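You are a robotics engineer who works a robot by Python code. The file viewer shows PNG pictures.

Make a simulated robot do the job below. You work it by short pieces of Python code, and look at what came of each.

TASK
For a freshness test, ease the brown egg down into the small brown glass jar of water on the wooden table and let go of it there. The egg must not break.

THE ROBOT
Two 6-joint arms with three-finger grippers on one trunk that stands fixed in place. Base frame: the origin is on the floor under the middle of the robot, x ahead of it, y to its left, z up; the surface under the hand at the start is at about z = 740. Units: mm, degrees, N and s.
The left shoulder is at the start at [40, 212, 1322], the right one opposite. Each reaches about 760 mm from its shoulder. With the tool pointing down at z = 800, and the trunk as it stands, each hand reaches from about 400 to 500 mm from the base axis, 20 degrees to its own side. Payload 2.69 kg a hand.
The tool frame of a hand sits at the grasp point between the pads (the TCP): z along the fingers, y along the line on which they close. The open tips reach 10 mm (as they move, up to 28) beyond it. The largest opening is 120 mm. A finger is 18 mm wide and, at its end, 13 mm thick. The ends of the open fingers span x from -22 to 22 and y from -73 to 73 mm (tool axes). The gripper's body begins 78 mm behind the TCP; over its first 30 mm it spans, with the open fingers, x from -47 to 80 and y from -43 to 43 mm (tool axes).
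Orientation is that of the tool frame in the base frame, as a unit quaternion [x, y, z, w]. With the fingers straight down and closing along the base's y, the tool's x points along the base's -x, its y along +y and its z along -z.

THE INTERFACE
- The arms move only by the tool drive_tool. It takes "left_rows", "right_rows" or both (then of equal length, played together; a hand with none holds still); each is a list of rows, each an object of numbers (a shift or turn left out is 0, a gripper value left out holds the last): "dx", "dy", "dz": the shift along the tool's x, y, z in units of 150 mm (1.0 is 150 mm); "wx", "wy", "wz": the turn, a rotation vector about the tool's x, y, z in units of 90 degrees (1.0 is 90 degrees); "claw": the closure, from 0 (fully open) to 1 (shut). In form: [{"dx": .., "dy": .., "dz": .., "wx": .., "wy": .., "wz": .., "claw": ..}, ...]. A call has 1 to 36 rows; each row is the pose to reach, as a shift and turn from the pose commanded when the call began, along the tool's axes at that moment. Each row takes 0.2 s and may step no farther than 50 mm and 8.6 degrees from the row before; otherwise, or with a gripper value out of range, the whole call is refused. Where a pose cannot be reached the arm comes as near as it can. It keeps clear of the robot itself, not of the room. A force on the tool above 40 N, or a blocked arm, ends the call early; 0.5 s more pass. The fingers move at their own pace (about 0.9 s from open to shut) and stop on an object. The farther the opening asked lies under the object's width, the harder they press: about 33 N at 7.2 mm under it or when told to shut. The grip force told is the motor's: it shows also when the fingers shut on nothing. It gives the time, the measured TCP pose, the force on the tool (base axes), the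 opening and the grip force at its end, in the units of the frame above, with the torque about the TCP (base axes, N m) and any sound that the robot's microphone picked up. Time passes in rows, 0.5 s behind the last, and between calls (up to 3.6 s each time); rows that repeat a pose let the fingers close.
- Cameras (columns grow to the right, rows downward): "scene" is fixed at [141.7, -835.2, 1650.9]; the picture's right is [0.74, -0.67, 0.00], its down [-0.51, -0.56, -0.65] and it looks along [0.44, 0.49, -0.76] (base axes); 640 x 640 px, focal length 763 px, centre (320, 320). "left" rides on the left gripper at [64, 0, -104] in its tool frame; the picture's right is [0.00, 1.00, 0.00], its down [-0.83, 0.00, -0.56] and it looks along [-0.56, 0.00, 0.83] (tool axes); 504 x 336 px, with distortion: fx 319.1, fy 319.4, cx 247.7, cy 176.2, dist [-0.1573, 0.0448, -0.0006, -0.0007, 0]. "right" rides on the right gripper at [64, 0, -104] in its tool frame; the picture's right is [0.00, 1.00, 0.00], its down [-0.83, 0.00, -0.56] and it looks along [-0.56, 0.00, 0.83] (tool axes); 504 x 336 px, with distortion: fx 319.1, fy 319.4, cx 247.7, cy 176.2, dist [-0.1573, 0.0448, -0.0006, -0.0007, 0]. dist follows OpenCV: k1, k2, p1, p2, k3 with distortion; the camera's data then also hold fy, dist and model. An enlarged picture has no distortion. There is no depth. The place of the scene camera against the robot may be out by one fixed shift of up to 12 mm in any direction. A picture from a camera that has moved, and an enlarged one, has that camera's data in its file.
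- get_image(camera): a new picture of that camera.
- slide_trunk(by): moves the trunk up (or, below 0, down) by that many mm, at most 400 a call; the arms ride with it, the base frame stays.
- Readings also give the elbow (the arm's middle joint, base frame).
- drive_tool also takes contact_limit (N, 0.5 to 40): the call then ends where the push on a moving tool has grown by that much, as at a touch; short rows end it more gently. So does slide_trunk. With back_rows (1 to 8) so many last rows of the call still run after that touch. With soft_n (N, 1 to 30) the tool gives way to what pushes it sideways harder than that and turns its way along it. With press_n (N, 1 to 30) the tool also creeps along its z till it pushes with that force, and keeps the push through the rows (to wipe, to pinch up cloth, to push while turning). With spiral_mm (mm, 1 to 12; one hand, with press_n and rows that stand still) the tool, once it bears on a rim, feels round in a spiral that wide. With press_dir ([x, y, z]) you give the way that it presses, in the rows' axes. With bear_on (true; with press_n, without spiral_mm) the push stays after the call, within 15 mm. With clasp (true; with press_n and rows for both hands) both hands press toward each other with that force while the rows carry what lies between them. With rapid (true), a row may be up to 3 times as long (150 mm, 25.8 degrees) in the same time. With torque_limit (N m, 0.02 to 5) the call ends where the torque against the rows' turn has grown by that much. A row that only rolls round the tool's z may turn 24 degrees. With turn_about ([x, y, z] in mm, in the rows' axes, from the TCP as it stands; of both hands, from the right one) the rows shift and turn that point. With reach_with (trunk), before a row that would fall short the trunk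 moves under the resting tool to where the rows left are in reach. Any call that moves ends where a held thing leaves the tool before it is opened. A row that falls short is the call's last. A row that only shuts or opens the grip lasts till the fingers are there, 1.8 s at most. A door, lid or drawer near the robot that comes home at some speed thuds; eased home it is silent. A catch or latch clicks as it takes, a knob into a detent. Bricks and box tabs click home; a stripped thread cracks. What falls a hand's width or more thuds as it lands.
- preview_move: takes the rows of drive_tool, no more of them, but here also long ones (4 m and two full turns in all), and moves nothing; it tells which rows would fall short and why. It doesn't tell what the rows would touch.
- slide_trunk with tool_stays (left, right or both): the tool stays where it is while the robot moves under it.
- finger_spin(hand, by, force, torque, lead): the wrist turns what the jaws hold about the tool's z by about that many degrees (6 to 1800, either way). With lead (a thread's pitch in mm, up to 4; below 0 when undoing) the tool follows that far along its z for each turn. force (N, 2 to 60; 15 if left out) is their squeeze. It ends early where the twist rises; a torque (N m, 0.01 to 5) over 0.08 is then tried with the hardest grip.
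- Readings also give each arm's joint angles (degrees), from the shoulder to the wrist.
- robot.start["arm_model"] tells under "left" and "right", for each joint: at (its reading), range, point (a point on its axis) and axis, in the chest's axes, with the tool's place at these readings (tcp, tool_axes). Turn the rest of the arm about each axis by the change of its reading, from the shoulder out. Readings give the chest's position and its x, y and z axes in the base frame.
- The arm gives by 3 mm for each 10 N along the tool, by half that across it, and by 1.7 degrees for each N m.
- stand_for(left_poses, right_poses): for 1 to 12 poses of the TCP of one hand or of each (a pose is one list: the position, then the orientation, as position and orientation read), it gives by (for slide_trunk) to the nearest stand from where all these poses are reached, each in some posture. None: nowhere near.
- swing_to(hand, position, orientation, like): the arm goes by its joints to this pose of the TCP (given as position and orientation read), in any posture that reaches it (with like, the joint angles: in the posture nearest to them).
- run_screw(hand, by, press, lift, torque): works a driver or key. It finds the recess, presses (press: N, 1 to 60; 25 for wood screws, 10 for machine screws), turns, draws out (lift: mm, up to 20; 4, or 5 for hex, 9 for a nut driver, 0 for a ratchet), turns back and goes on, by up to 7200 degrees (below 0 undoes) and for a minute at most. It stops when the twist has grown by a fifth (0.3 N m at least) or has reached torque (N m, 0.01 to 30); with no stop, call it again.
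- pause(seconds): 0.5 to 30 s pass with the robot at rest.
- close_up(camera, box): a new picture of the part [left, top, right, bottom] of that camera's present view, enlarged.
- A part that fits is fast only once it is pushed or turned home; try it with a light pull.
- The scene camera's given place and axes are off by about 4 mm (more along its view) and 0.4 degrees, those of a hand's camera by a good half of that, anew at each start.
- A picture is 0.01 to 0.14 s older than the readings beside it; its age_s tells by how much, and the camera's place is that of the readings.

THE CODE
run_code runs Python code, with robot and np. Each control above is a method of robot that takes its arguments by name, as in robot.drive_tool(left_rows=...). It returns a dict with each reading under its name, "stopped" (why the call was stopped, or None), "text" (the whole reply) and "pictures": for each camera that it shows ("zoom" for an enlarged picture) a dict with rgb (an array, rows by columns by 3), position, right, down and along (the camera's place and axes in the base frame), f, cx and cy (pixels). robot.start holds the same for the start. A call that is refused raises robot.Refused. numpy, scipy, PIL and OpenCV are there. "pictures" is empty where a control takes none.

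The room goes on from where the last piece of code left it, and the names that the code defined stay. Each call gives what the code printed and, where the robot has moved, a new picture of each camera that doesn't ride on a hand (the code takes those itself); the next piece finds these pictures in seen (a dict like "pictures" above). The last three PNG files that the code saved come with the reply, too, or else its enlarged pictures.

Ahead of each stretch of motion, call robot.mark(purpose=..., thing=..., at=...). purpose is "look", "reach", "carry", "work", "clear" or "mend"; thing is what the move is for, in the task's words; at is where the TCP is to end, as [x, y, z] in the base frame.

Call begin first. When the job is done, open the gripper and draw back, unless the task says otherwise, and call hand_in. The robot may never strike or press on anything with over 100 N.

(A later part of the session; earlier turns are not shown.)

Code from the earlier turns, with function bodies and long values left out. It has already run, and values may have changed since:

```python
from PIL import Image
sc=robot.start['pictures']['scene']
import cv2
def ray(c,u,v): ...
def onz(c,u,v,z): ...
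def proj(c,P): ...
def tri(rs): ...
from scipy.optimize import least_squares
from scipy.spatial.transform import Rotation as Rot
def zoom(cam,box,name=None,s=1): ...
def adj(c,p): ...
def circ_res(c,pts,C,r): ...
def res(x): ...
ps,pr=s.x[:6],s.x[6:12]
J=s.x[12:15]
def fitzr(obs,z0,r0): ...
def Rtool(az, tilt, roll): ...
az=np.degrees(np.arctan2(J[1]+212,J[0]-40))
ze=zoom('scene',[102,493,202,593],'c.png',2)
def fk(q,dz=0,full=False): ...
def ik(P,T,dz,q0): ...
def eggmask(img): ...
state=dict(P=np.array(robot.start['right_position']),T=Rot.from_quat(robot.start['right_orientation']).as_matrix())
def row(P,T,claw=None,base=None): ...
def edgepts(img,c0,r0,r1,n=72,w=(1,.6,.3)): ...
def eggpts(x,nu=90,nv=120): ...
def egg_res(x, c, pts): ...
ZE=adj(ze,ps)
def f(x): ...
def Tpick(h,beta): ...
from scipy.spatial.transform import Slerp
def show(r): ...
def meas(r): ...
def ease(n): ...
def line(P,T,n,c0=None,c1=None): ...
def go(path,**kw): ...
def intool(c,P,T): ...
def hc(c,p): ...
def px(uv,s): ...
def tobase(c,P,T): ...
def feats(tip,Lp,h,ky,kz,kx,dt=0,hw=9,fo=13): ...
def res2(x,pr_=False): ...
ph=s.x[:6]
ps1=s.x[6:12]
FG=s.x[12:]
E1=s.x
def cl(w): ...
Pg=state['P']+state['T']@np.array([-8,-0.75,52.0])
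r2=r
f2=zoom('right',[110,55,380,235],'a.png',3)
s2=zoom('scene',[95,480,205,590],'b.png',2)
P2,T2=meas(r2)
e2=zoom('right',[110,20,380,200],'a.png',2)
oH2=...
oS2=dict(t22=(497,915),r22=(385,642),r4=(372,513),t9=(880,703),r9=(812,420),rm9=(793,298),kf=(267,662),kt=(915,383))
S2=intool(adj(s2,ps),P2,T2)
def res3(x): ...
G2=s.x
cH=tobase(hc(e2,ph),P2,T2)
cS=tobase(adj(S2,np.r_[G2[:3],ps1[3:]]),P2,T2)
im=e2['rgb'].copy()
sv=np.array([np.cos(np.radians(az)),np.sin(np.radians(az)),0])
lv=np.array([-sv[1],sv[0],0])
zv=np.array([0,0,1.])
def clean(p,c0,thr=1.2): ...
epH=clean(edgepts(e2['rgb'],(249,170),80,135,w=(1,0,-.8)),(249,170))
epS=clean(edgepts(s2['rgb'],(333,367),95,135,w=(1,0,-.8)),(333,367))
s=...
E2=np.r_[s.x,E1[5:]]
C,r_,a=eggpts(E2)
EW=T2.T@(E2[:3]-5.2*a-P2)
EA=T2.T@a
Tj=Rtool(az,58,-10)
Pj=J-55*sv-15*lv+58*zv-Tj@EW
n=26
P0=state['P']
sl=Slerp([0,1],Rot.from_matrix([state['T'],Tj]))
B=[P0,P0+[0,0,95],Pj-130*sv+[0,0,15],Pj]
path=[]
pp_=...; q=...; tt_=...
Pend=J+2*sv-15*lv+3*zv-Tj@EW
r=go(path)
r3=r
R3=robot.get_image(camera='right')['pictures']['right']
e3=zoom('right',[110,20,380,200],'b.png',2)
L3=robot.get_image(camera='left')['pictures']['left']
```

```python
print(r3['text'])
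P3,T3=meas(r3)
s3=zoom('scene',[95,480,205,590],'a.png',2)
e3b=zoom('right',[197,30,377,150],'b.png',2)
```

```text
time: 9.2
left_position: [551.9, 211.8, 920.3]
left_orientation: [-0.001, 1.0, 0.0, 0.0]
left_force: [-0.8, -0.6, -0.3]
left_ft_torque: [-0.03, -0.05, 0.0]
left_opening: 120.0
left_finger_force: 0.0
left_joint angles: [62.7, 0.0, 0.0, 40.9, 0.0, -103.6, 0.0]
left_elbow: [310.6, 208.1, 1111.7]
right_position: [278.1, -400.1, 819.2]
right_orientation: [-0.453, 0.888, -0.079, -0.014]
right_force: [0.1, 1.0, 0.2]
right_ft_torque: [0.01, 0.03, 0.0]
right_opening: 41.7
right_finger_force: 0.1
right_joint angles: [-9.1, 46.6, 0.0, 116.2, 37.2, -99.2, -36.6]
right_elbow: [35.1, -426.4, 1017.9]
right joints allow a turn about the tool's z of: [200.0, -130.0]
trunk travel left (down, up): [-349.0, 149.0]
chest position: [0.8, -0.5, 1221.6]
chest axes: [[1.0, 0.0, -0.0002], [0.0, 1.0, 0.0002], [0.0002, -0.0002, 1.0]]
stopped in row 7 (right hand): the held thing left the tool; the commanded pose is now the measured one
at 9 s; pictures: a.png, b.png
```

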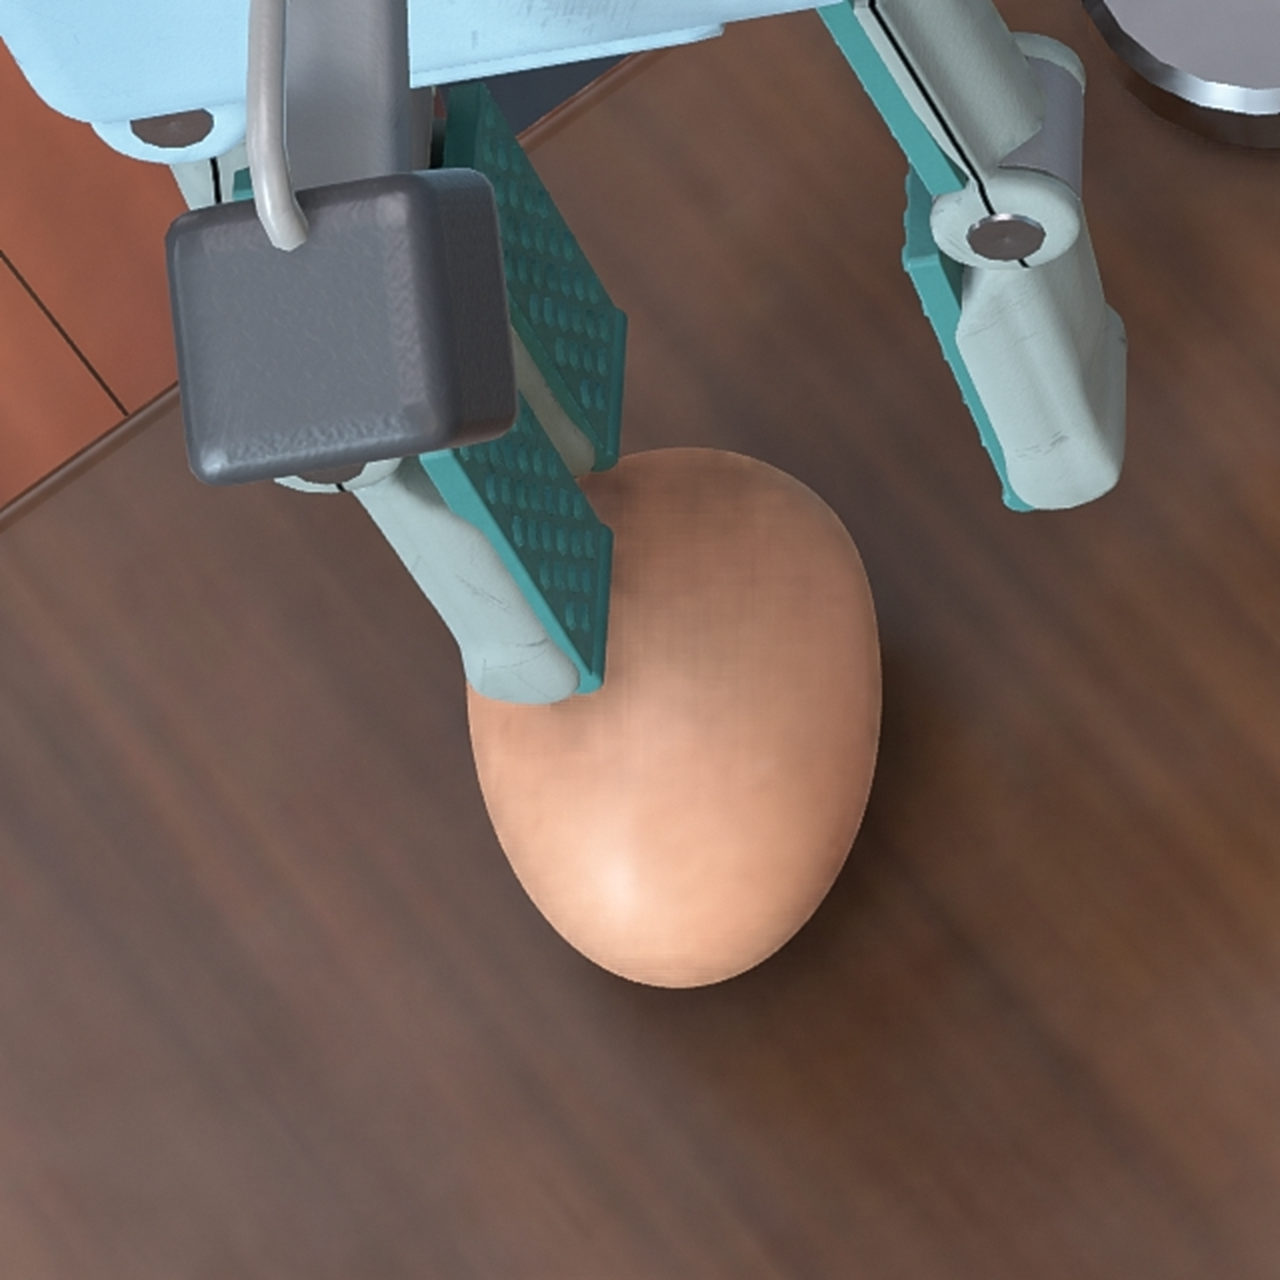

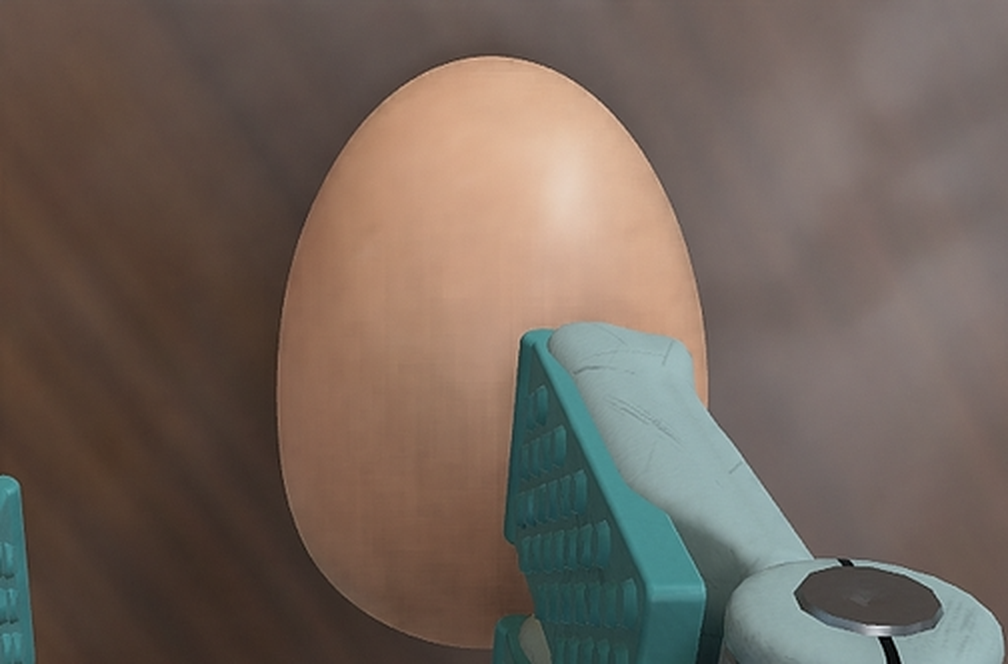

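```python
def outline(x,c,n=360):
    C,r,a=eggpts(x,60);b=np.cross(a,[0,0,1.]);b/=np.linalg.norm(b);d=np.cross(a,b);t=np.linspace(0,2*np.pi,72,endpoint=False)
    V=(C[:,None,:]+r[:,None,None]*(np.outer(np.cos(t),b)+np.outer(np.sin(t),d))[None]).reshape(-1,3)
    return proj(c,V)
_t=np.linspace(0,2*np.pi,120,endpoint=False);_N=np.c_[np.cos(_t),np.sin(_t)]
def egg_res2(x,c,pts):
    h=(outline(x,c)@_N.T).max(0);sc_=((x[:3]-c['position'])@c['along'])/c['f']
    return (pts@_N.T-h).max(1)*sc_
ZS=adj(s3,ps)
def fitS(img,c,c0,x0,mask=None):
    p=edgepts(img,c0,90,150,w=(1,0,-.8))
    if mask: p=p[~mask(p)]
    def f(x):
        xx=np.r_[x,E1[5:]];C,r,a=eggpts(xx);low=(C[:,2]-r*np.sqrt(1-a[2]**2)).min()
        return np.r_[egg_res2(xx,c,p)/.15,(low-740)/.1]
    s=least_squares(f,x0,loss='soft_l1',diff_step=None,x_scale=1);return s.x,s.cost
print('start',fitS(ze['rgb'],ZE,(320,320),E1[:5]))
print('held',fitS(s2['rgb'],adj(s2,ps),(333,367),E1[:5]))
print('now',fitS(s3['rgb'],ZS,(337,359),E1[:5],lambda p:(p[:,0]<315)&(p[:,1]<360)))
pH=edgepts(e3b['rgb'],(246,176),90,165,w=(1,0,-.8));pH=pH[~((pH[:,0]>240)&(pH[:,1]>160))]
pS=edgepts(s3['rgb'],(337,359),90,150,w=(1,0,-.8));pS=pS[~((pS[:,0]<315)&(pS[:,1]<360))]
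oS3=dict(t22=(603,688),t4=(613,530),tm4=(617,465),tm22=(627,314),t9=(1007,510),r9=(905,262),kt=(1007,237))
S3=intool(ZS,P3,T3)
def res4(x):
    F=feats(26.7,FG[1],G2[4]-.25,FG[3],FG[4],FG[5],G2[5],FG[7]);o=list((x[:3]-ps1[:3])/1.5)
    for k,uv in oS3.items():
        oo,d=ray(adj(S3,np.r_[x[:3],ps1[3:]]),*px(uv,2));v=np.array(F[k])-oo;o+=list((v-d*(v@d))/.3)
    return np.array(o)
s=least_squares(res4,[0,0,0]);print(s.x,s.cost)
cS=tobase(adj(S3,np.r_[s.x,ps1[3:]]),P3,T3);cH=tobase(hc(e3b,ph),P3,T3)
s=least_squares(lambda x:np.r_[egg_res2(np.r_[x,E1[5:]],cH,pH),egg_res2(np.r_[x,E1[5:]],cS,pS)]/.15,E1[:5],loss='soft_l1');E3=np.r_[s.x,E1[5:]];print(E3,s.cost)
s=least_squares(lambda x:np.r_[egg_res2(x,cH,pH),egg_res2(x,cS,pS)]/.15,E3,loss='soft_l1');print(s.x,s.cost)
e3c=zoom('right',[110,20,380,200])
print(np.abs(cv2.GaussianBlur(e3c['rgb'],(5,5),0).astype(int)-cv2.GaussianBlur(e3['rgb'],(5,5),0)).max())
```

```text
start (array([ 253.84, -404.61,  762.85, -114.12,   11.47]), np.float64(8.926931885595517))
held (array([ 253.94, -404.84,  762.79, -113.77,   10.72]), np.float64(343.0377660267946))
now (array([ 256.06, -402.56,  761.33, -120.54,   -3.11]), np.float64(6.379811755662944))
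[-1.24  1.09  1.12] 5.052097648514432
[ 257.57 -403.08  762.12 -119.97   -3.74   28.18   21.28   -0.15    0.12] 37.963349961045765
[ 257.48 -403.33  762.68 -120.21   -7.46   27.94   21.22   -0.15    0.11] 31.963770901754177
8
at 9 s; pictures: 098_zoom.png
```

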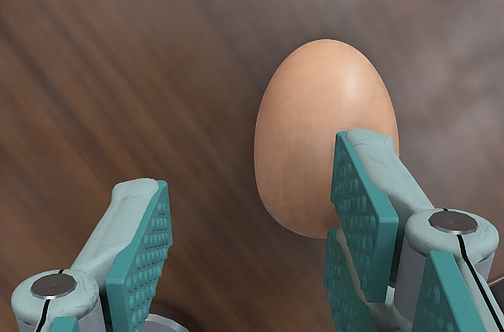

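```python
Pg_old=Pg.copy();off=Pg_old-P2;print('cmd-meas',off)
En=np.r_[258.4,-403.1,760.5,-120.2,-5,E1[5:]];C,r_,a=eggpts(En);Wc=En[:3]-5.2*a
Tg=Tpick(En[3],12);Pg=Wc-Tg@[5.0,0,16.7]+off;print(Wc,Pg)
n=12;P0=state['P'];sl=Slerp([0,1],Rot.from_matrix([state['T'],Tg]))
B=[P0,Pg-48*Tg[:,2],Pg-40*Tg[:,2],Pg];ws=[54,66,66,66,66,66,66,66,62,58,54,50];path=[]
for u,w in zip(ease(n),ws):
    p=(1-u)**3*B[0]+3*u*(1-u)**2*B[1]+3*u*u*(1-u)*B[2]+u**3*B[3]
    path.append((p,sl(1-(1-u)**2.5).as_matrix(),cl(w)))
def fingerpts(w,tip=26.7):
    o=[]
    for x0,sg in((0,-1),(13,1),(-13,1)):
        o+=[(x0+x,sg*(w/2+y),tip-z) for x in np.linspace(-9,9,7) for y in(0,6.5,13) for z in np.arange(0,46,3)]
    return np.array(o)
for p,t,c in path:
    F=fingerpts(120*(1-c))@t.T+p-off
    print(p.round(1),round((np.linalg.norm(F-Wc,axis=1)-21.6).min(),1),round((np.linalg.norm(F-(Wc+14*a),axis=1)-19).min(),1),F[:,2].min().round(1))
print(robot.preview_move(right_rows=[row(*p) for p in path])['text'])
```

```text
cmd-meas [-0.96  1.76  0.07]
[ 261.01 -398.62  760.95] [ 264.25 -389.64  776.31]
[ 277.6 -399.   819.4] 8.7 14.2 785.9
[ 276.3 -396.2  819.9] 12.6 18.2 786.0
[ 274.5 -392.6  820.2] 15.7 21.4 786.8
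[ 272.6 -389.1  819.6] 18.4 24.2 786.9
[ 270.9 -386.5  817.7] 19.8 25.5 785.7
[ 269.4 -385.   814. ] 19.4 24.8 782.4
[ 268.2 -384.8  808.2] 17.2 22.3 777.1
[ 267.  -385.5  800.8] 14.2 18.7 769.9
[ 266.  -386.7  792.4] 10.0 13.7 761.6
[ 265.1 -388.1  784.5] 7.4 10.1 753.7
[ 264.5 -389.2  778.6] 5.5 8.0 747.8
[ 264.3 -389.6  776.3] 3.4 6.0 745.6
every row is in reach
at 9 s; pictures: scene
```

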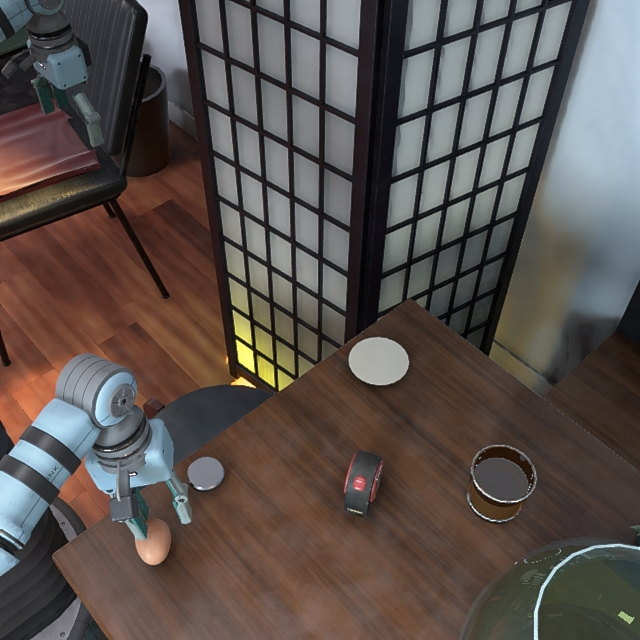

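```python
Pg=Wc-Tg@[5.0,0,16.7]+0.4*off
n=10;B=[P0,Pg-44*Tg[:,2],Pg-36*Tg[:,2],Pg];ws=[54,64,64,64,64,64,64,60.5,57,53.5];path=[]
for u,w in zip(ease(n),ws):
    p=(1-u)**3*B[0]+3*u*(1-u)**2*B[1]+3*u*u*(1-u)*B[2]+u**3*B[3]
    path.append((p,sl(1-(1-u)**2.5).as_matrix(),cl(w)))
robot.mark(purpose='mend',thing='the brown egg',at=[float(v) for v in Pg])
r4=go(path);P4,T4=meas(r4)
def eggintool(e,c0=(249,175),x0=None):
    # egg pose in the tool frame from the hand camera alone (size gives the range)
    p=edgepts(e['rgb'],c0,75,145,n=120,w=(1,0,-.8));c=hc(e,ph)
    s=least_squares(lambda x:egg_res2(np.r_[x,E1[5:]],c,p)/.15,x0 if x0 is not None else [11,0,18,0,15],loss='soft_l1')
    s=least_squares(lambda x:egg_res2(np.r_[x,E1[5:]],c,p)/.15,s.x,loss='cauchy')
    a=eggpts(np.r_[s.x,E1[5:]])[2]
    return s.x,s.x[:3]-5.2*a,s.cost
e4=zoom('right',[110,20,380,200],'a.png',2);s4=zoom('scene',[95,480,205,590],'b.png',2)
print('first grip',eggintool(e2,x0=[13,0,18,0,0]));print('now',eggintool(e4))
print('scene',fitS(s4['rgb'],adj(s4,ps),(337,359),E3[:5]))
```

```text
stopped: None t 11.6
  right_position [265.5, -392.4, 776.7]
  right_orientation [-0.495, 0.863, -0.049, -0.089]
  right_force [-0.8, -0.4, 0.1]
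  right_ft_torque [0.03, 0.0, 0.01]
  right_opening 53.1
  right_finger_force 0.1
  right_joint angles [-4.2, 33.6, 0.0, 106.3, 24.7, -106.9, -52.8]
  right_elbow [46.8, -374.0, 977.1]
  chest position [0.9, -0.3, 1221.6]
first grip (array([13.54, -0.06, 18.73, -0.9 ,  3.67]), array([ 8.35,  0.02, 18.4 ]), np.float64(65.2014451153467))
now (array([ 18.67,   1.03,  -2.02,   2.39, -28.38]), array([14.1 ,  0.84,  0.45]), np.float64(210.65181355677475))
scene (array([ 252.04, -400.33,  761.8 , -121.59,    1.76]), np.float64(1200.21583731506))
at 12 s; pictures: scene, a.png, b.png
```

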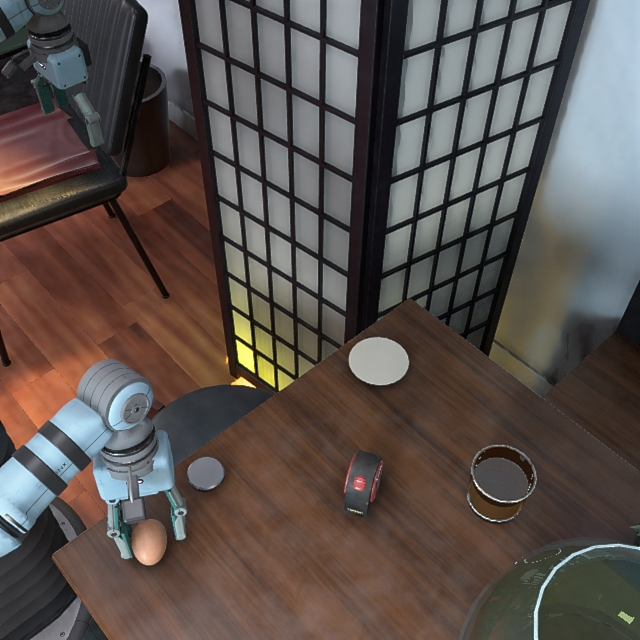

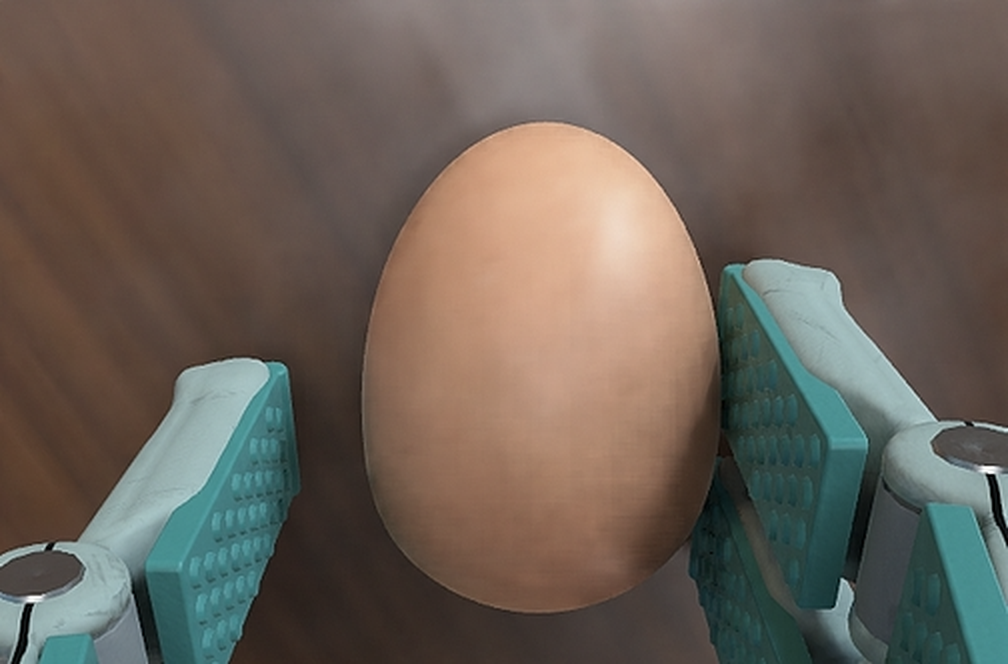

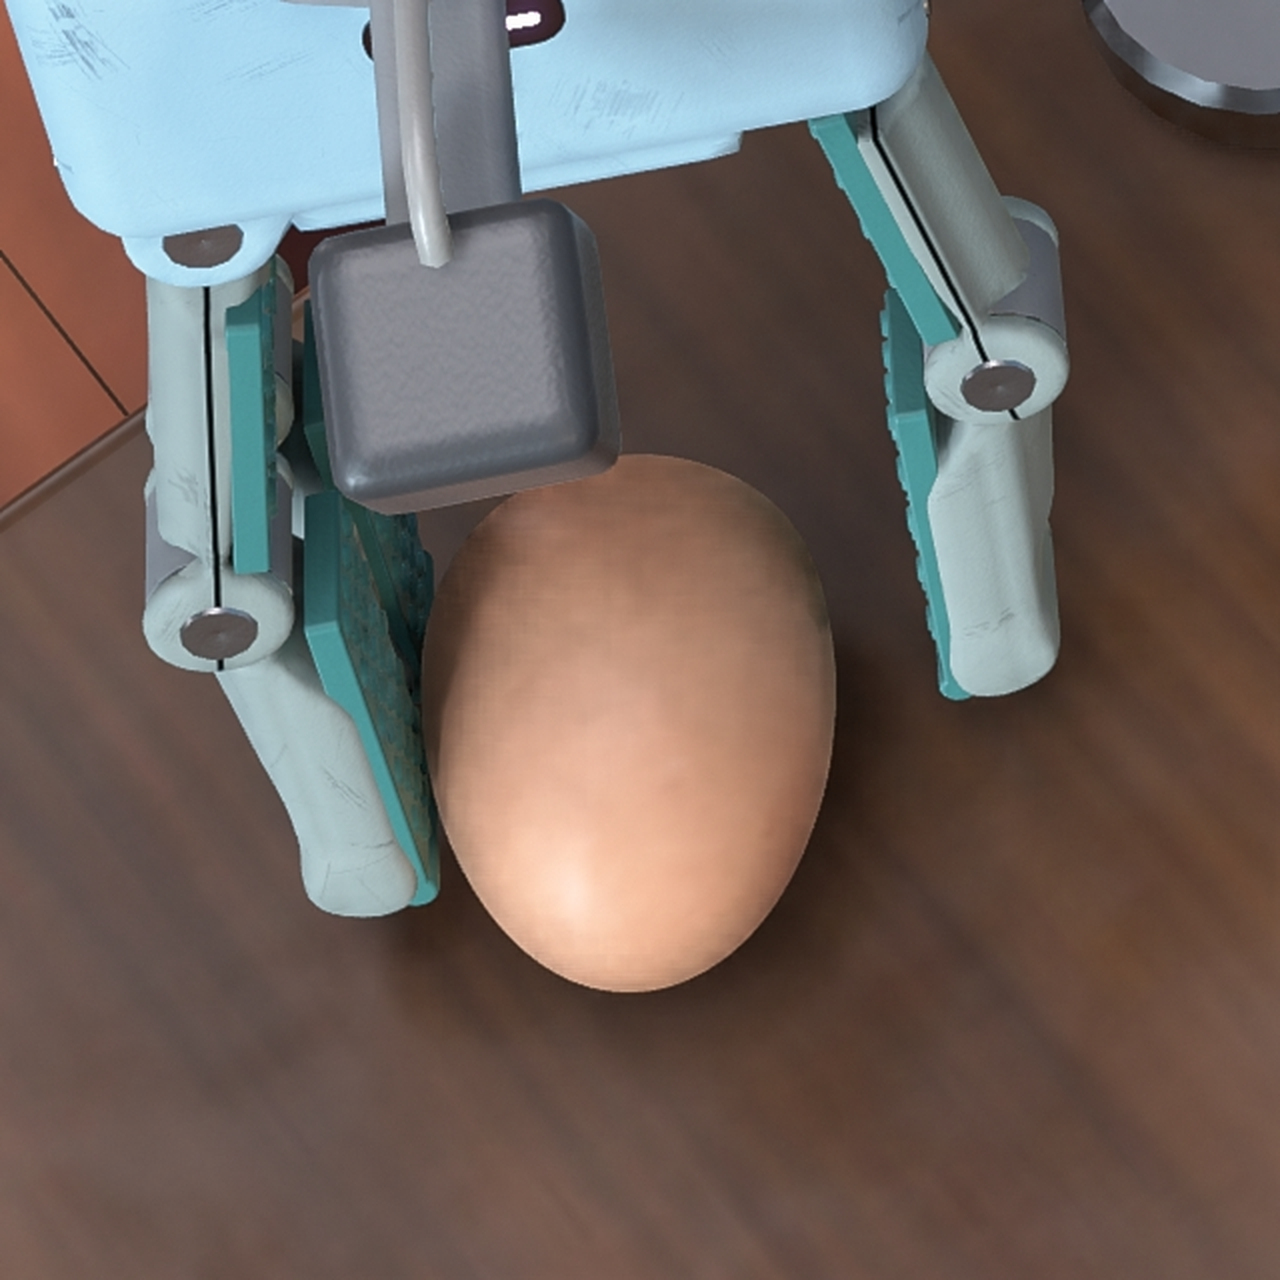

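```python
def eggintool(e,c0=(249,175),x0=(11,0,18,0,15),draw=None):
    p=edgepts(e['rgb'],c0,75,145,n=120,w=(1,0,-.8));c=hc(e,ph)
    s=least_squares(lambda x:egg_res2(np.r_[x,E1[5:]],c,p)/.15,np.array(x0,float),loss='soft_l1')
    s=least_squares(lambda x:egg_res2(np.r_[x,E1[5:]],c,p)/.15,s.x,loss='cauchy')
    a=eggpts(np.r_[s.x,E1[5:]])[2]
    return s.x,s.x[:3]-5.2*a,s.cost
print('now',eggintool(e4,(271,183),[11,5,18,0,15]))
print('scene',fitS(s4['rgb'],adj(s4,ps),(314,361),[252,-400.5,761.5,-120,-3]))
e4b=zoom('right',[110,20,380,200])
print('again',eggintool(e4b,(271,183),[11,5,18,0,15]))
print(state['P'],P4)
```

```text
now (array([10.62,  5.03, 18.78,  0.92, 12.82]), array([ 5.55,  4.94, 17.62]), np.float64(63.66886510733728))
scene (array([ 251.9 , -399.87,  761.57, -120.15,   -0.36]), np.float64(396.96246029675626))
again (array([10.61,  5.04, 18.76,  0.81, 12.33]), array([ 5.53,  4.96, 17.65]), np.float64(65.7150061281617))
[ 264.83 -390.69  776.28] [ 265.5 -392.4  776.7]
at 12 s; pictures: 105_zoom.png
```

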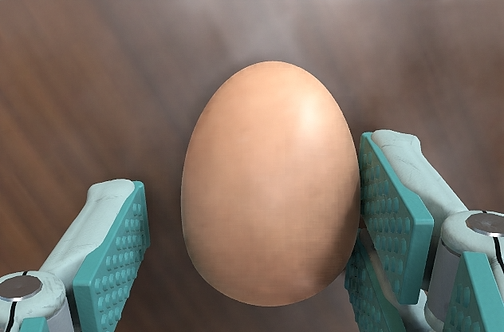

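```python
P0=state['P'];Pg=P0+Tg@[0.6,3.6,0.7]
robot.mark(purpose='mend',thing='the brown egg',at=[float(v) for v in Pg])
path=[(P0+(Pg-P0)*.45,Tg,cl(48.7)),(Pg,Tg,cl(44.2)),(Pg,Tg,cl(40.0))]
r5=go(path);P5,T5=meas(r5)
e5=zoom('right',[110,20,380,200],'a.png',2)
print('now',eggintool(e5,(249,183),[10,0,18,0,12]))
```

```text
stopped: None t 12.6
  right_position [262.1, -390.4, 775.3]
  right_orientation [-0.495, 0.863, -0.052, -0.088]
  right_force [0.7, -0.7, 1.6]
  right_ft_torque [-0.03, 0.0, 0.02]
  right_opening 40.9
  right_finger_force 1.7
  right_joint angles [-5.2, 33.8, 0.0, 107.3, 24.6, -106.5, -52.2]
  right_elbow [46.5, -374.4, 973.0]
  chest position [0.9, -0.4, 1221.6]
now (array([10.03, -0.05, 17.94, -1.11, 11.77]), array([ 4.94,  0.05, 16.88]), np.float64(69.3831961306343))
at 13 s; pictures: scene, a.png
```

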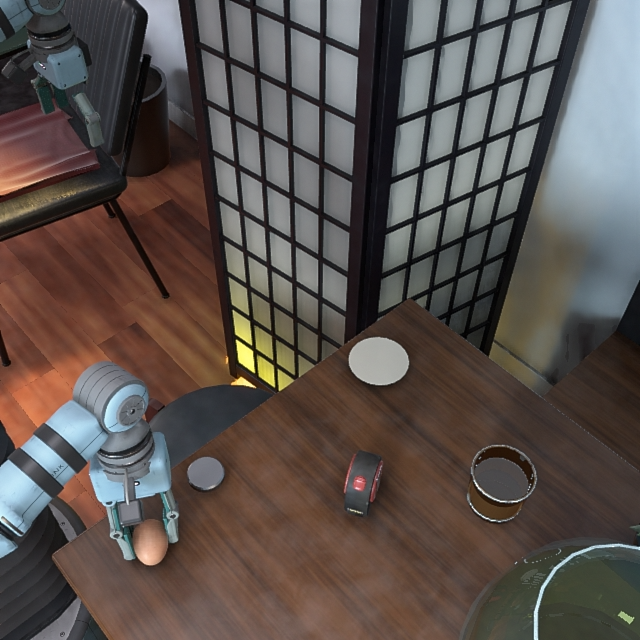

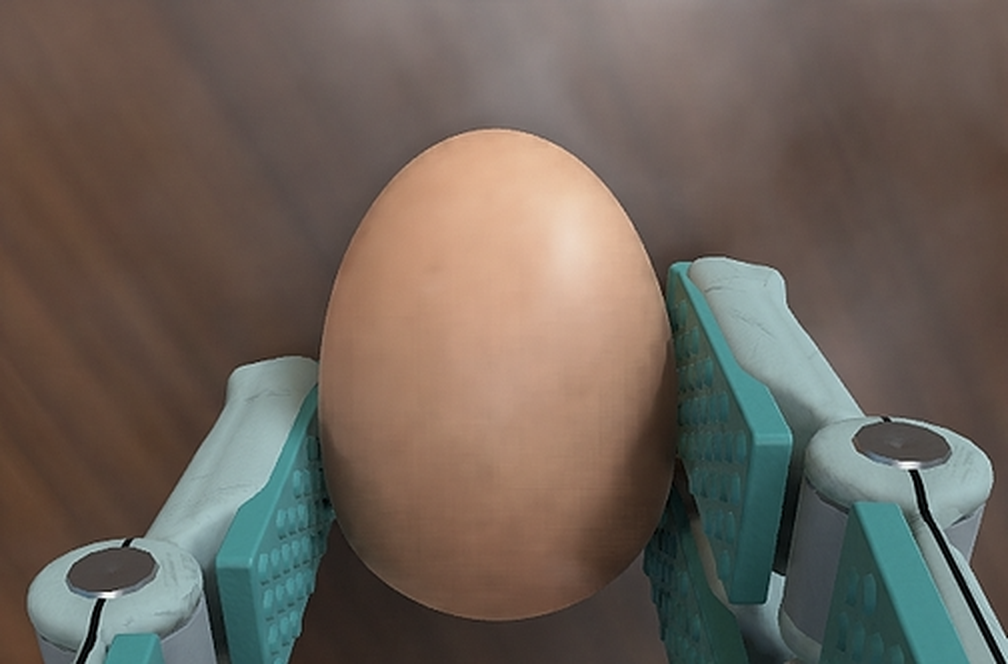

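```python
robot.mark(purpose='mend',thing='the brown egg',at=[float(v) for v in Pg])
r6=go([(Pg,Tg,cl(43.3)),(Pg,Tg,cl(38.2))]);P6,T6=meas(r6)
e6=zoom('right',[110,20,380,200],'a.png',2)
print('now',eggintool(e6,(249,183),[10,0,18,0,12]))
```

```text
stopped: None t 13.4
  right_position [262.2, -390.3, 775.0]
  right_orientation [-0.495, 0.863, -0.052, -0.088]
  right_force [1.1, -0.3, 0.2]
  right_ft_torque [0.0, -0.01, -0.04]
  right_opening 40.9
  right_finger_force 8.2
  right_joint angles [-5.2, 33.7, 0.0, 107.2, 24.5, -106.5, -52.3]
  right_elbow [46.4, -376.9, 978.2]
  chest position [0.8, -0.3, 1221.6]
now (array([10.12, -0.18, 17.75, -0.87, 12.97]), array([ 5.05, -0.1 , 16.58]), np.float64(69.55135385330446))
at 13 s; pictures: scene, a.png
```

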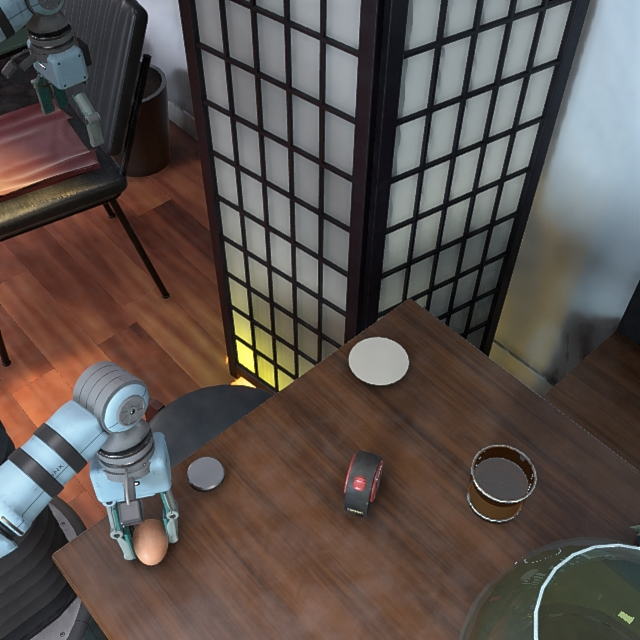

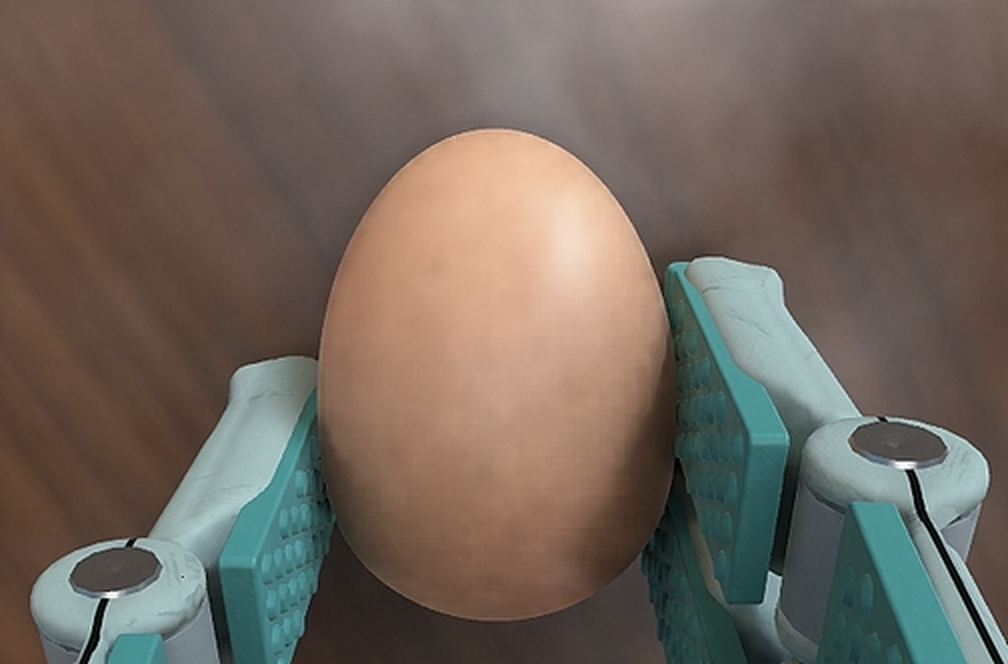

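```python
robot.mark(purpose='carry',thing='the brown egg',at=[float(v) for v in Pend])
r7=go(line(Pg+[0,0,6],Tg,3));P7,T7=meas(r7)
e7=zoom('right',[110,20,380,200],'a.png',2)
print('now',eggintool(e7,(249,183),[10,0,18,0,12]))
```

```text
stopped: None t 14.5
  right_position [260.9, -390.6, 781.3]
  right_orientation [-0.495, 0.863, -0.052, -0.088]
  right_force [-0.1, -0.4, 0.7]
  right_ft_torque [0.0, -0.01, -0.02]
  right_opening 40.9
  right_finger_force 8.6
  right_joint angles [-5.1, 34.4, 0.0, 108.4, 25.4, -107.5, -51.6]
  right_elbow [45.0, -379.6, 979.1]
  chest position [0.9, -0.4, 1221.6]
now (array([10.12, -0.16, 17.74, -1.01, 13.1 ]), array([ 5.06, -0.07, 16.56]), np.float64(79.32334506462858))
at 14 s; pictures: scene, a.png
```

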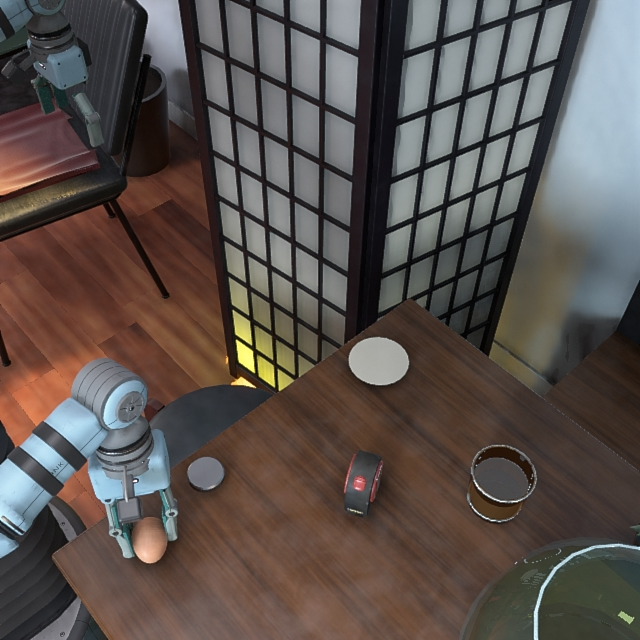

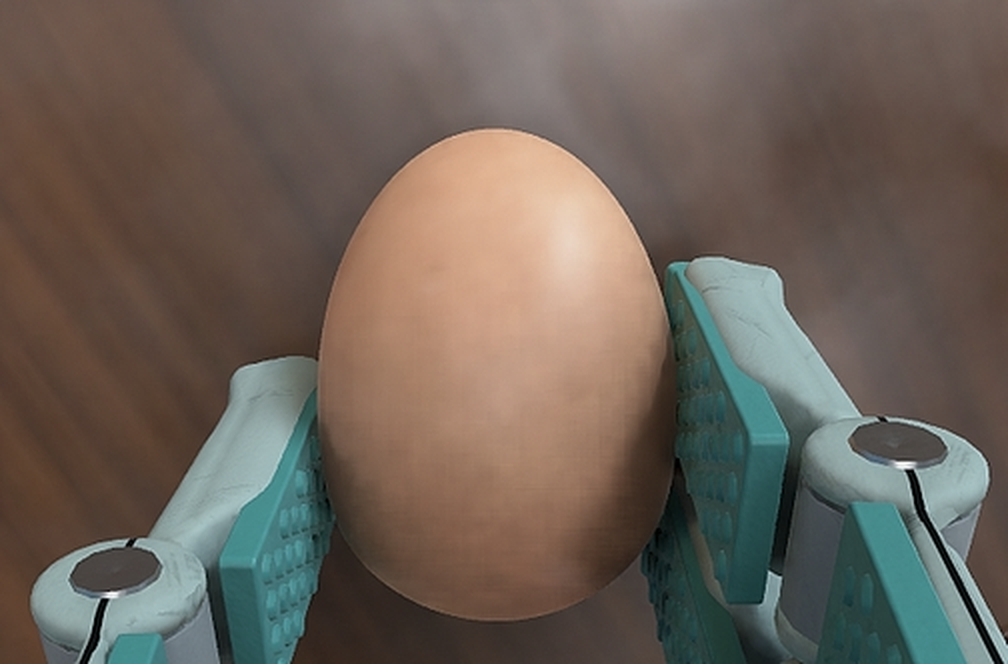

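```python
EW=np.array([5.06,-0.07,16.3])
Tj=Rtool(az,58,-10);Pj=J-55*sv-15*lv+58*zv-Tj@EW;Pend=J+2*sv-15*lv+6*zv-Tj@EW
n=28;P0=state['P'];sl=Slerp([0,1],Rot.from_matrix([state['T'],Tj]))
B=[P0,P0+[5,-5,80],Pj-130*sv+[0,0,15],Pj];path=[]
for u in ease(n):
    p=(1-u)**3*B[0]+3*u*(1-u)**2*B[1]+3*u*u*(1-u)*B[2]+u**3*B[3]
    v=np.clip(u/0.97,0,1);v=0.6*v+0.4*v*v*(3-2*v)
    path.append((p,sl(v).as_matrix(),None))
pv=robot.preview_move(right_rows=[row(*p) for p in path])['text'];print(pv)
if pv.startswith('every row'):
    robot.mark(purpose='carry',thing='the brown egg',at=[float(v) for v in Pend])
    r8=go(path);P8,T8=meas(r8);print(state['P'])
    R8=robot.get_image(camera='right')['pictures']['right'];Image.fromarray(R8['rgb']).resize((1008,672),Image.LANCZOS).save('a.png')
    e8=zoom('right',[110,20,380,200])
    print('now',eggintool(e8,(249,183),[10,0,18,0,12]))
    s8=zoom('scene',[405,375,565,535],'b.png',2)
```

```text
every row is in reach
stopped: None t 20.3
  right_position [562.3, -616.0, 881.2]
  right_orientation [0.2, 0.852, -0.19, 0.445]
  right_force [0.2, 0.9, -0.3]
  right_ft_torque [-0.01, 0.0, -0.03]
  right_opening 40.9
  right_finger_force 7.4
  right_joint angles [39.0, 35.7, 0.0, 36.6, 11.2, -25.7, 8.9]
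  right_elbow [210.6, -386.5, 1056.2]
  chest position [1.0, -0.5, 1221.6]
[ 561.52 -615.79  882.21]
now (array([10.1 , -0.07, 17.9 , -2.04,  6.58]), array([ 4.94,  0.12, 17.3 ]), np.float64(103.3430093494282))
at 20 s; pictures: scene, a.png, b.png
```

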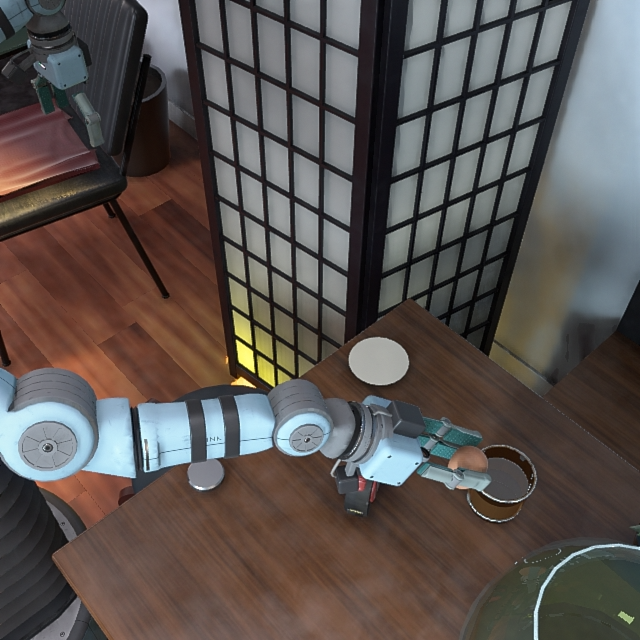

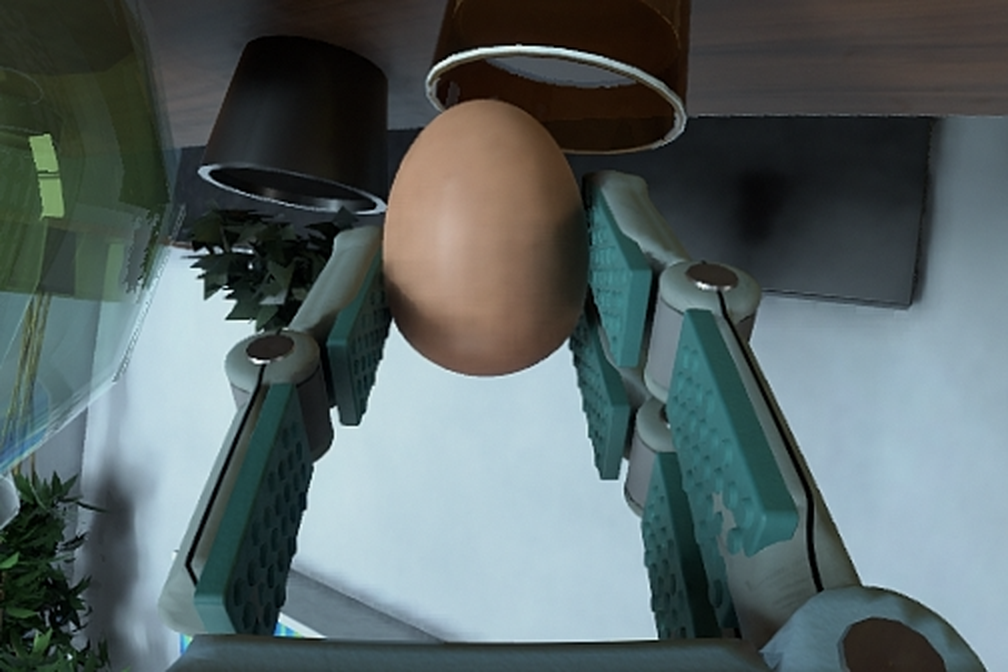

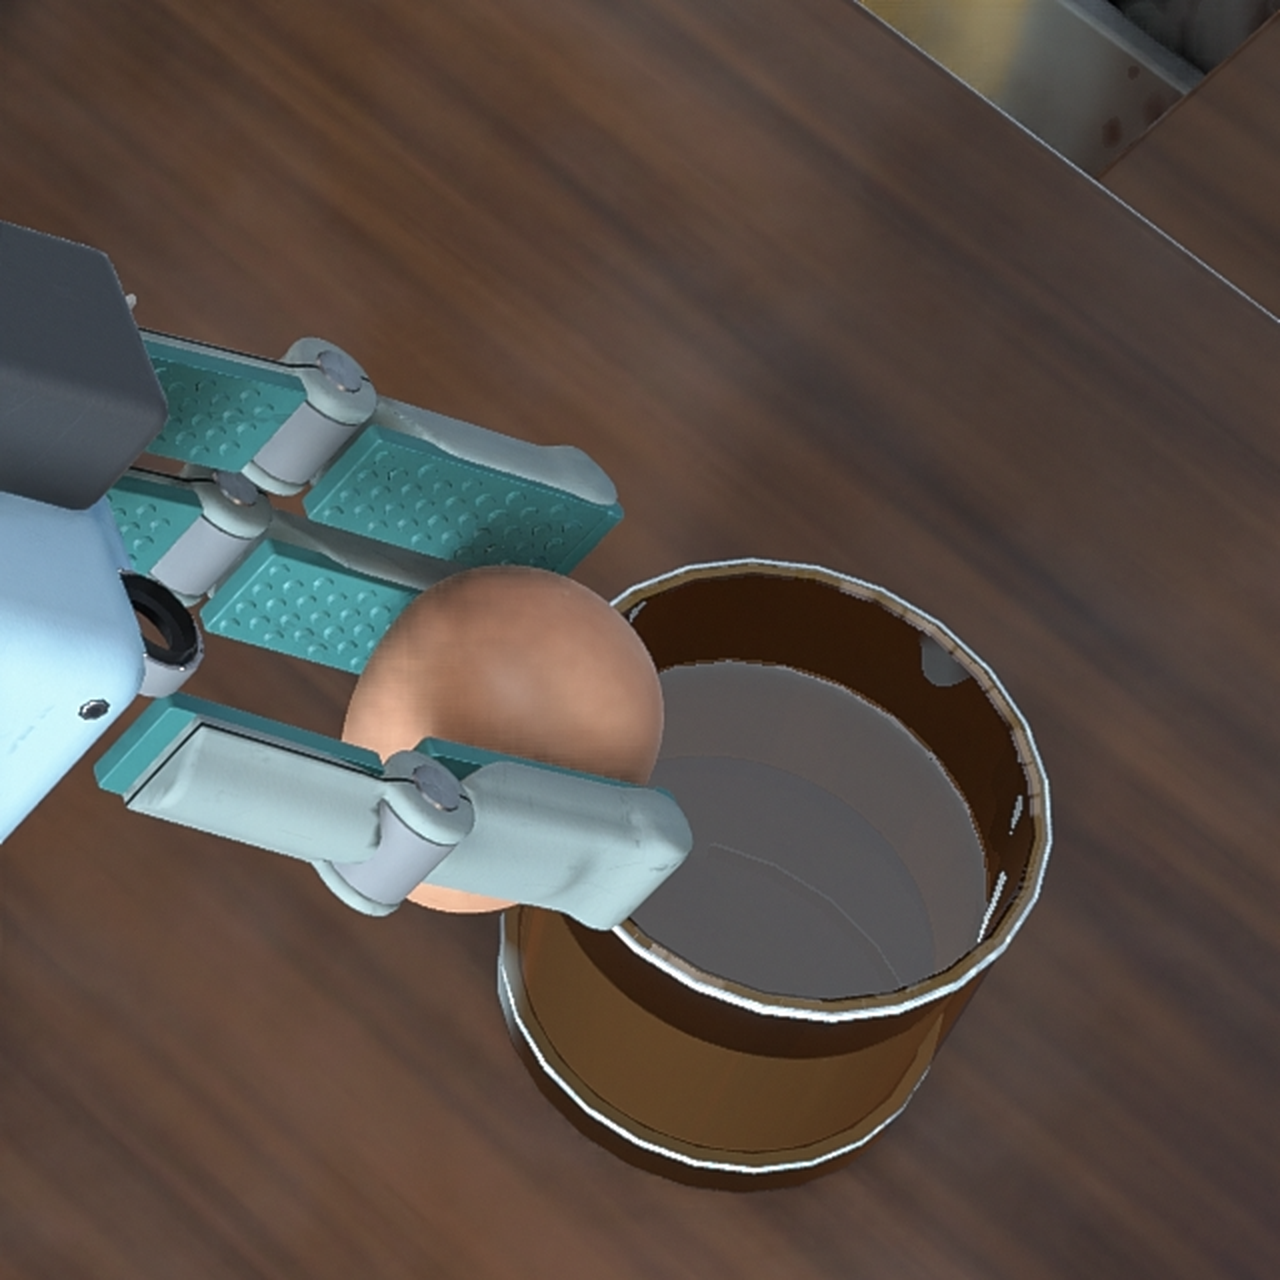

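```python
leg=onz(sc,165,296,0);seat=onz(sc,122,185,450);stool=onz(sc,230,386,450);print(leg,seat,stool,onz(sc,228,365,0))
q,e=ik(state['P'],state['T'],-345,r8['right_joint angles']);print(q,e,fk(q,-345,True)[2][3])
if leg[1]>380 and seat[1]>380:
    robot.mark(purpose='carry',thing='the brown egg',at=[float(v) for v in Pend])
    r9=robot.slide_trunk(by=-245,tool_stays='right');print(r9['text']);P9,T9=meas(r9)
    e9=zoom('right',[110,20,380,200])
    print('now',eggintool(e9,(249,183),[10,0,18,0,12]))
    h9=zoom('right',[170,0,400,153],'a.png',3)
    s9=zoom('scene',[420,405,545,530],'b.png',2)
```

```text
[816.74 595.82   0.  ] [764.84 583.47 450.  ] [591.58 -74.78 450.  ] [798.99 269.54   0.  ]
[ 53.46  45.67   0.    67.94  16.37 -69.91   4.69] 2.984922657166848e-13 [ 220.93 -422.11  877.46]
time: 24.4
left_position: [550.7, 211.6, 674.8]
left_orientation: [-0.001, 1.0, 0.0, 0.0]
left_force: [0.2, -0.7, 0.3]
left_ft_torque: [0.01, -0.01, -0.03]
left_opening: 120.0
left_finger_force: 0.0
left_joint angles: [62.6, 0.0, 0.0, 41.2, 0.0, -103.7, 0.0]
left_elbow: [311.7, 211.5, 864.2]
right_position: [562.5, -616.4, 881.9]
right_orientation: [0.2, 0.851, -0.191, 0.445]
right_force: [-0.4, -0.4, -0.2]
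right_ft_torque: [0.03, 0.02, -0.03]
right_opening: 40.9
right_finger_force: 7.4
right_joint angles: [53.8, 45.6, 0.0, 67.7, 16.5, -70.0, 4.4]
right_elbow: [222.5, -424.3, 875.8]
trunk travel left (down, up): [-104.0, 394.0]
chest position: [0.0, -0.4, 977.0]
chest axes: [[1.0, 0.0, -0.0004], [0.0, 1.0, 0.0003], [0.0004, -0.0003, 1.0]]
now (array([10.1 , -0.07, 17.83, -2.11,  5.75]), array([ 4.93,  0.12, 17.31]), np.float64(93.89340907039248))
at 24 s; pictures: scene, a.png, b.png
```

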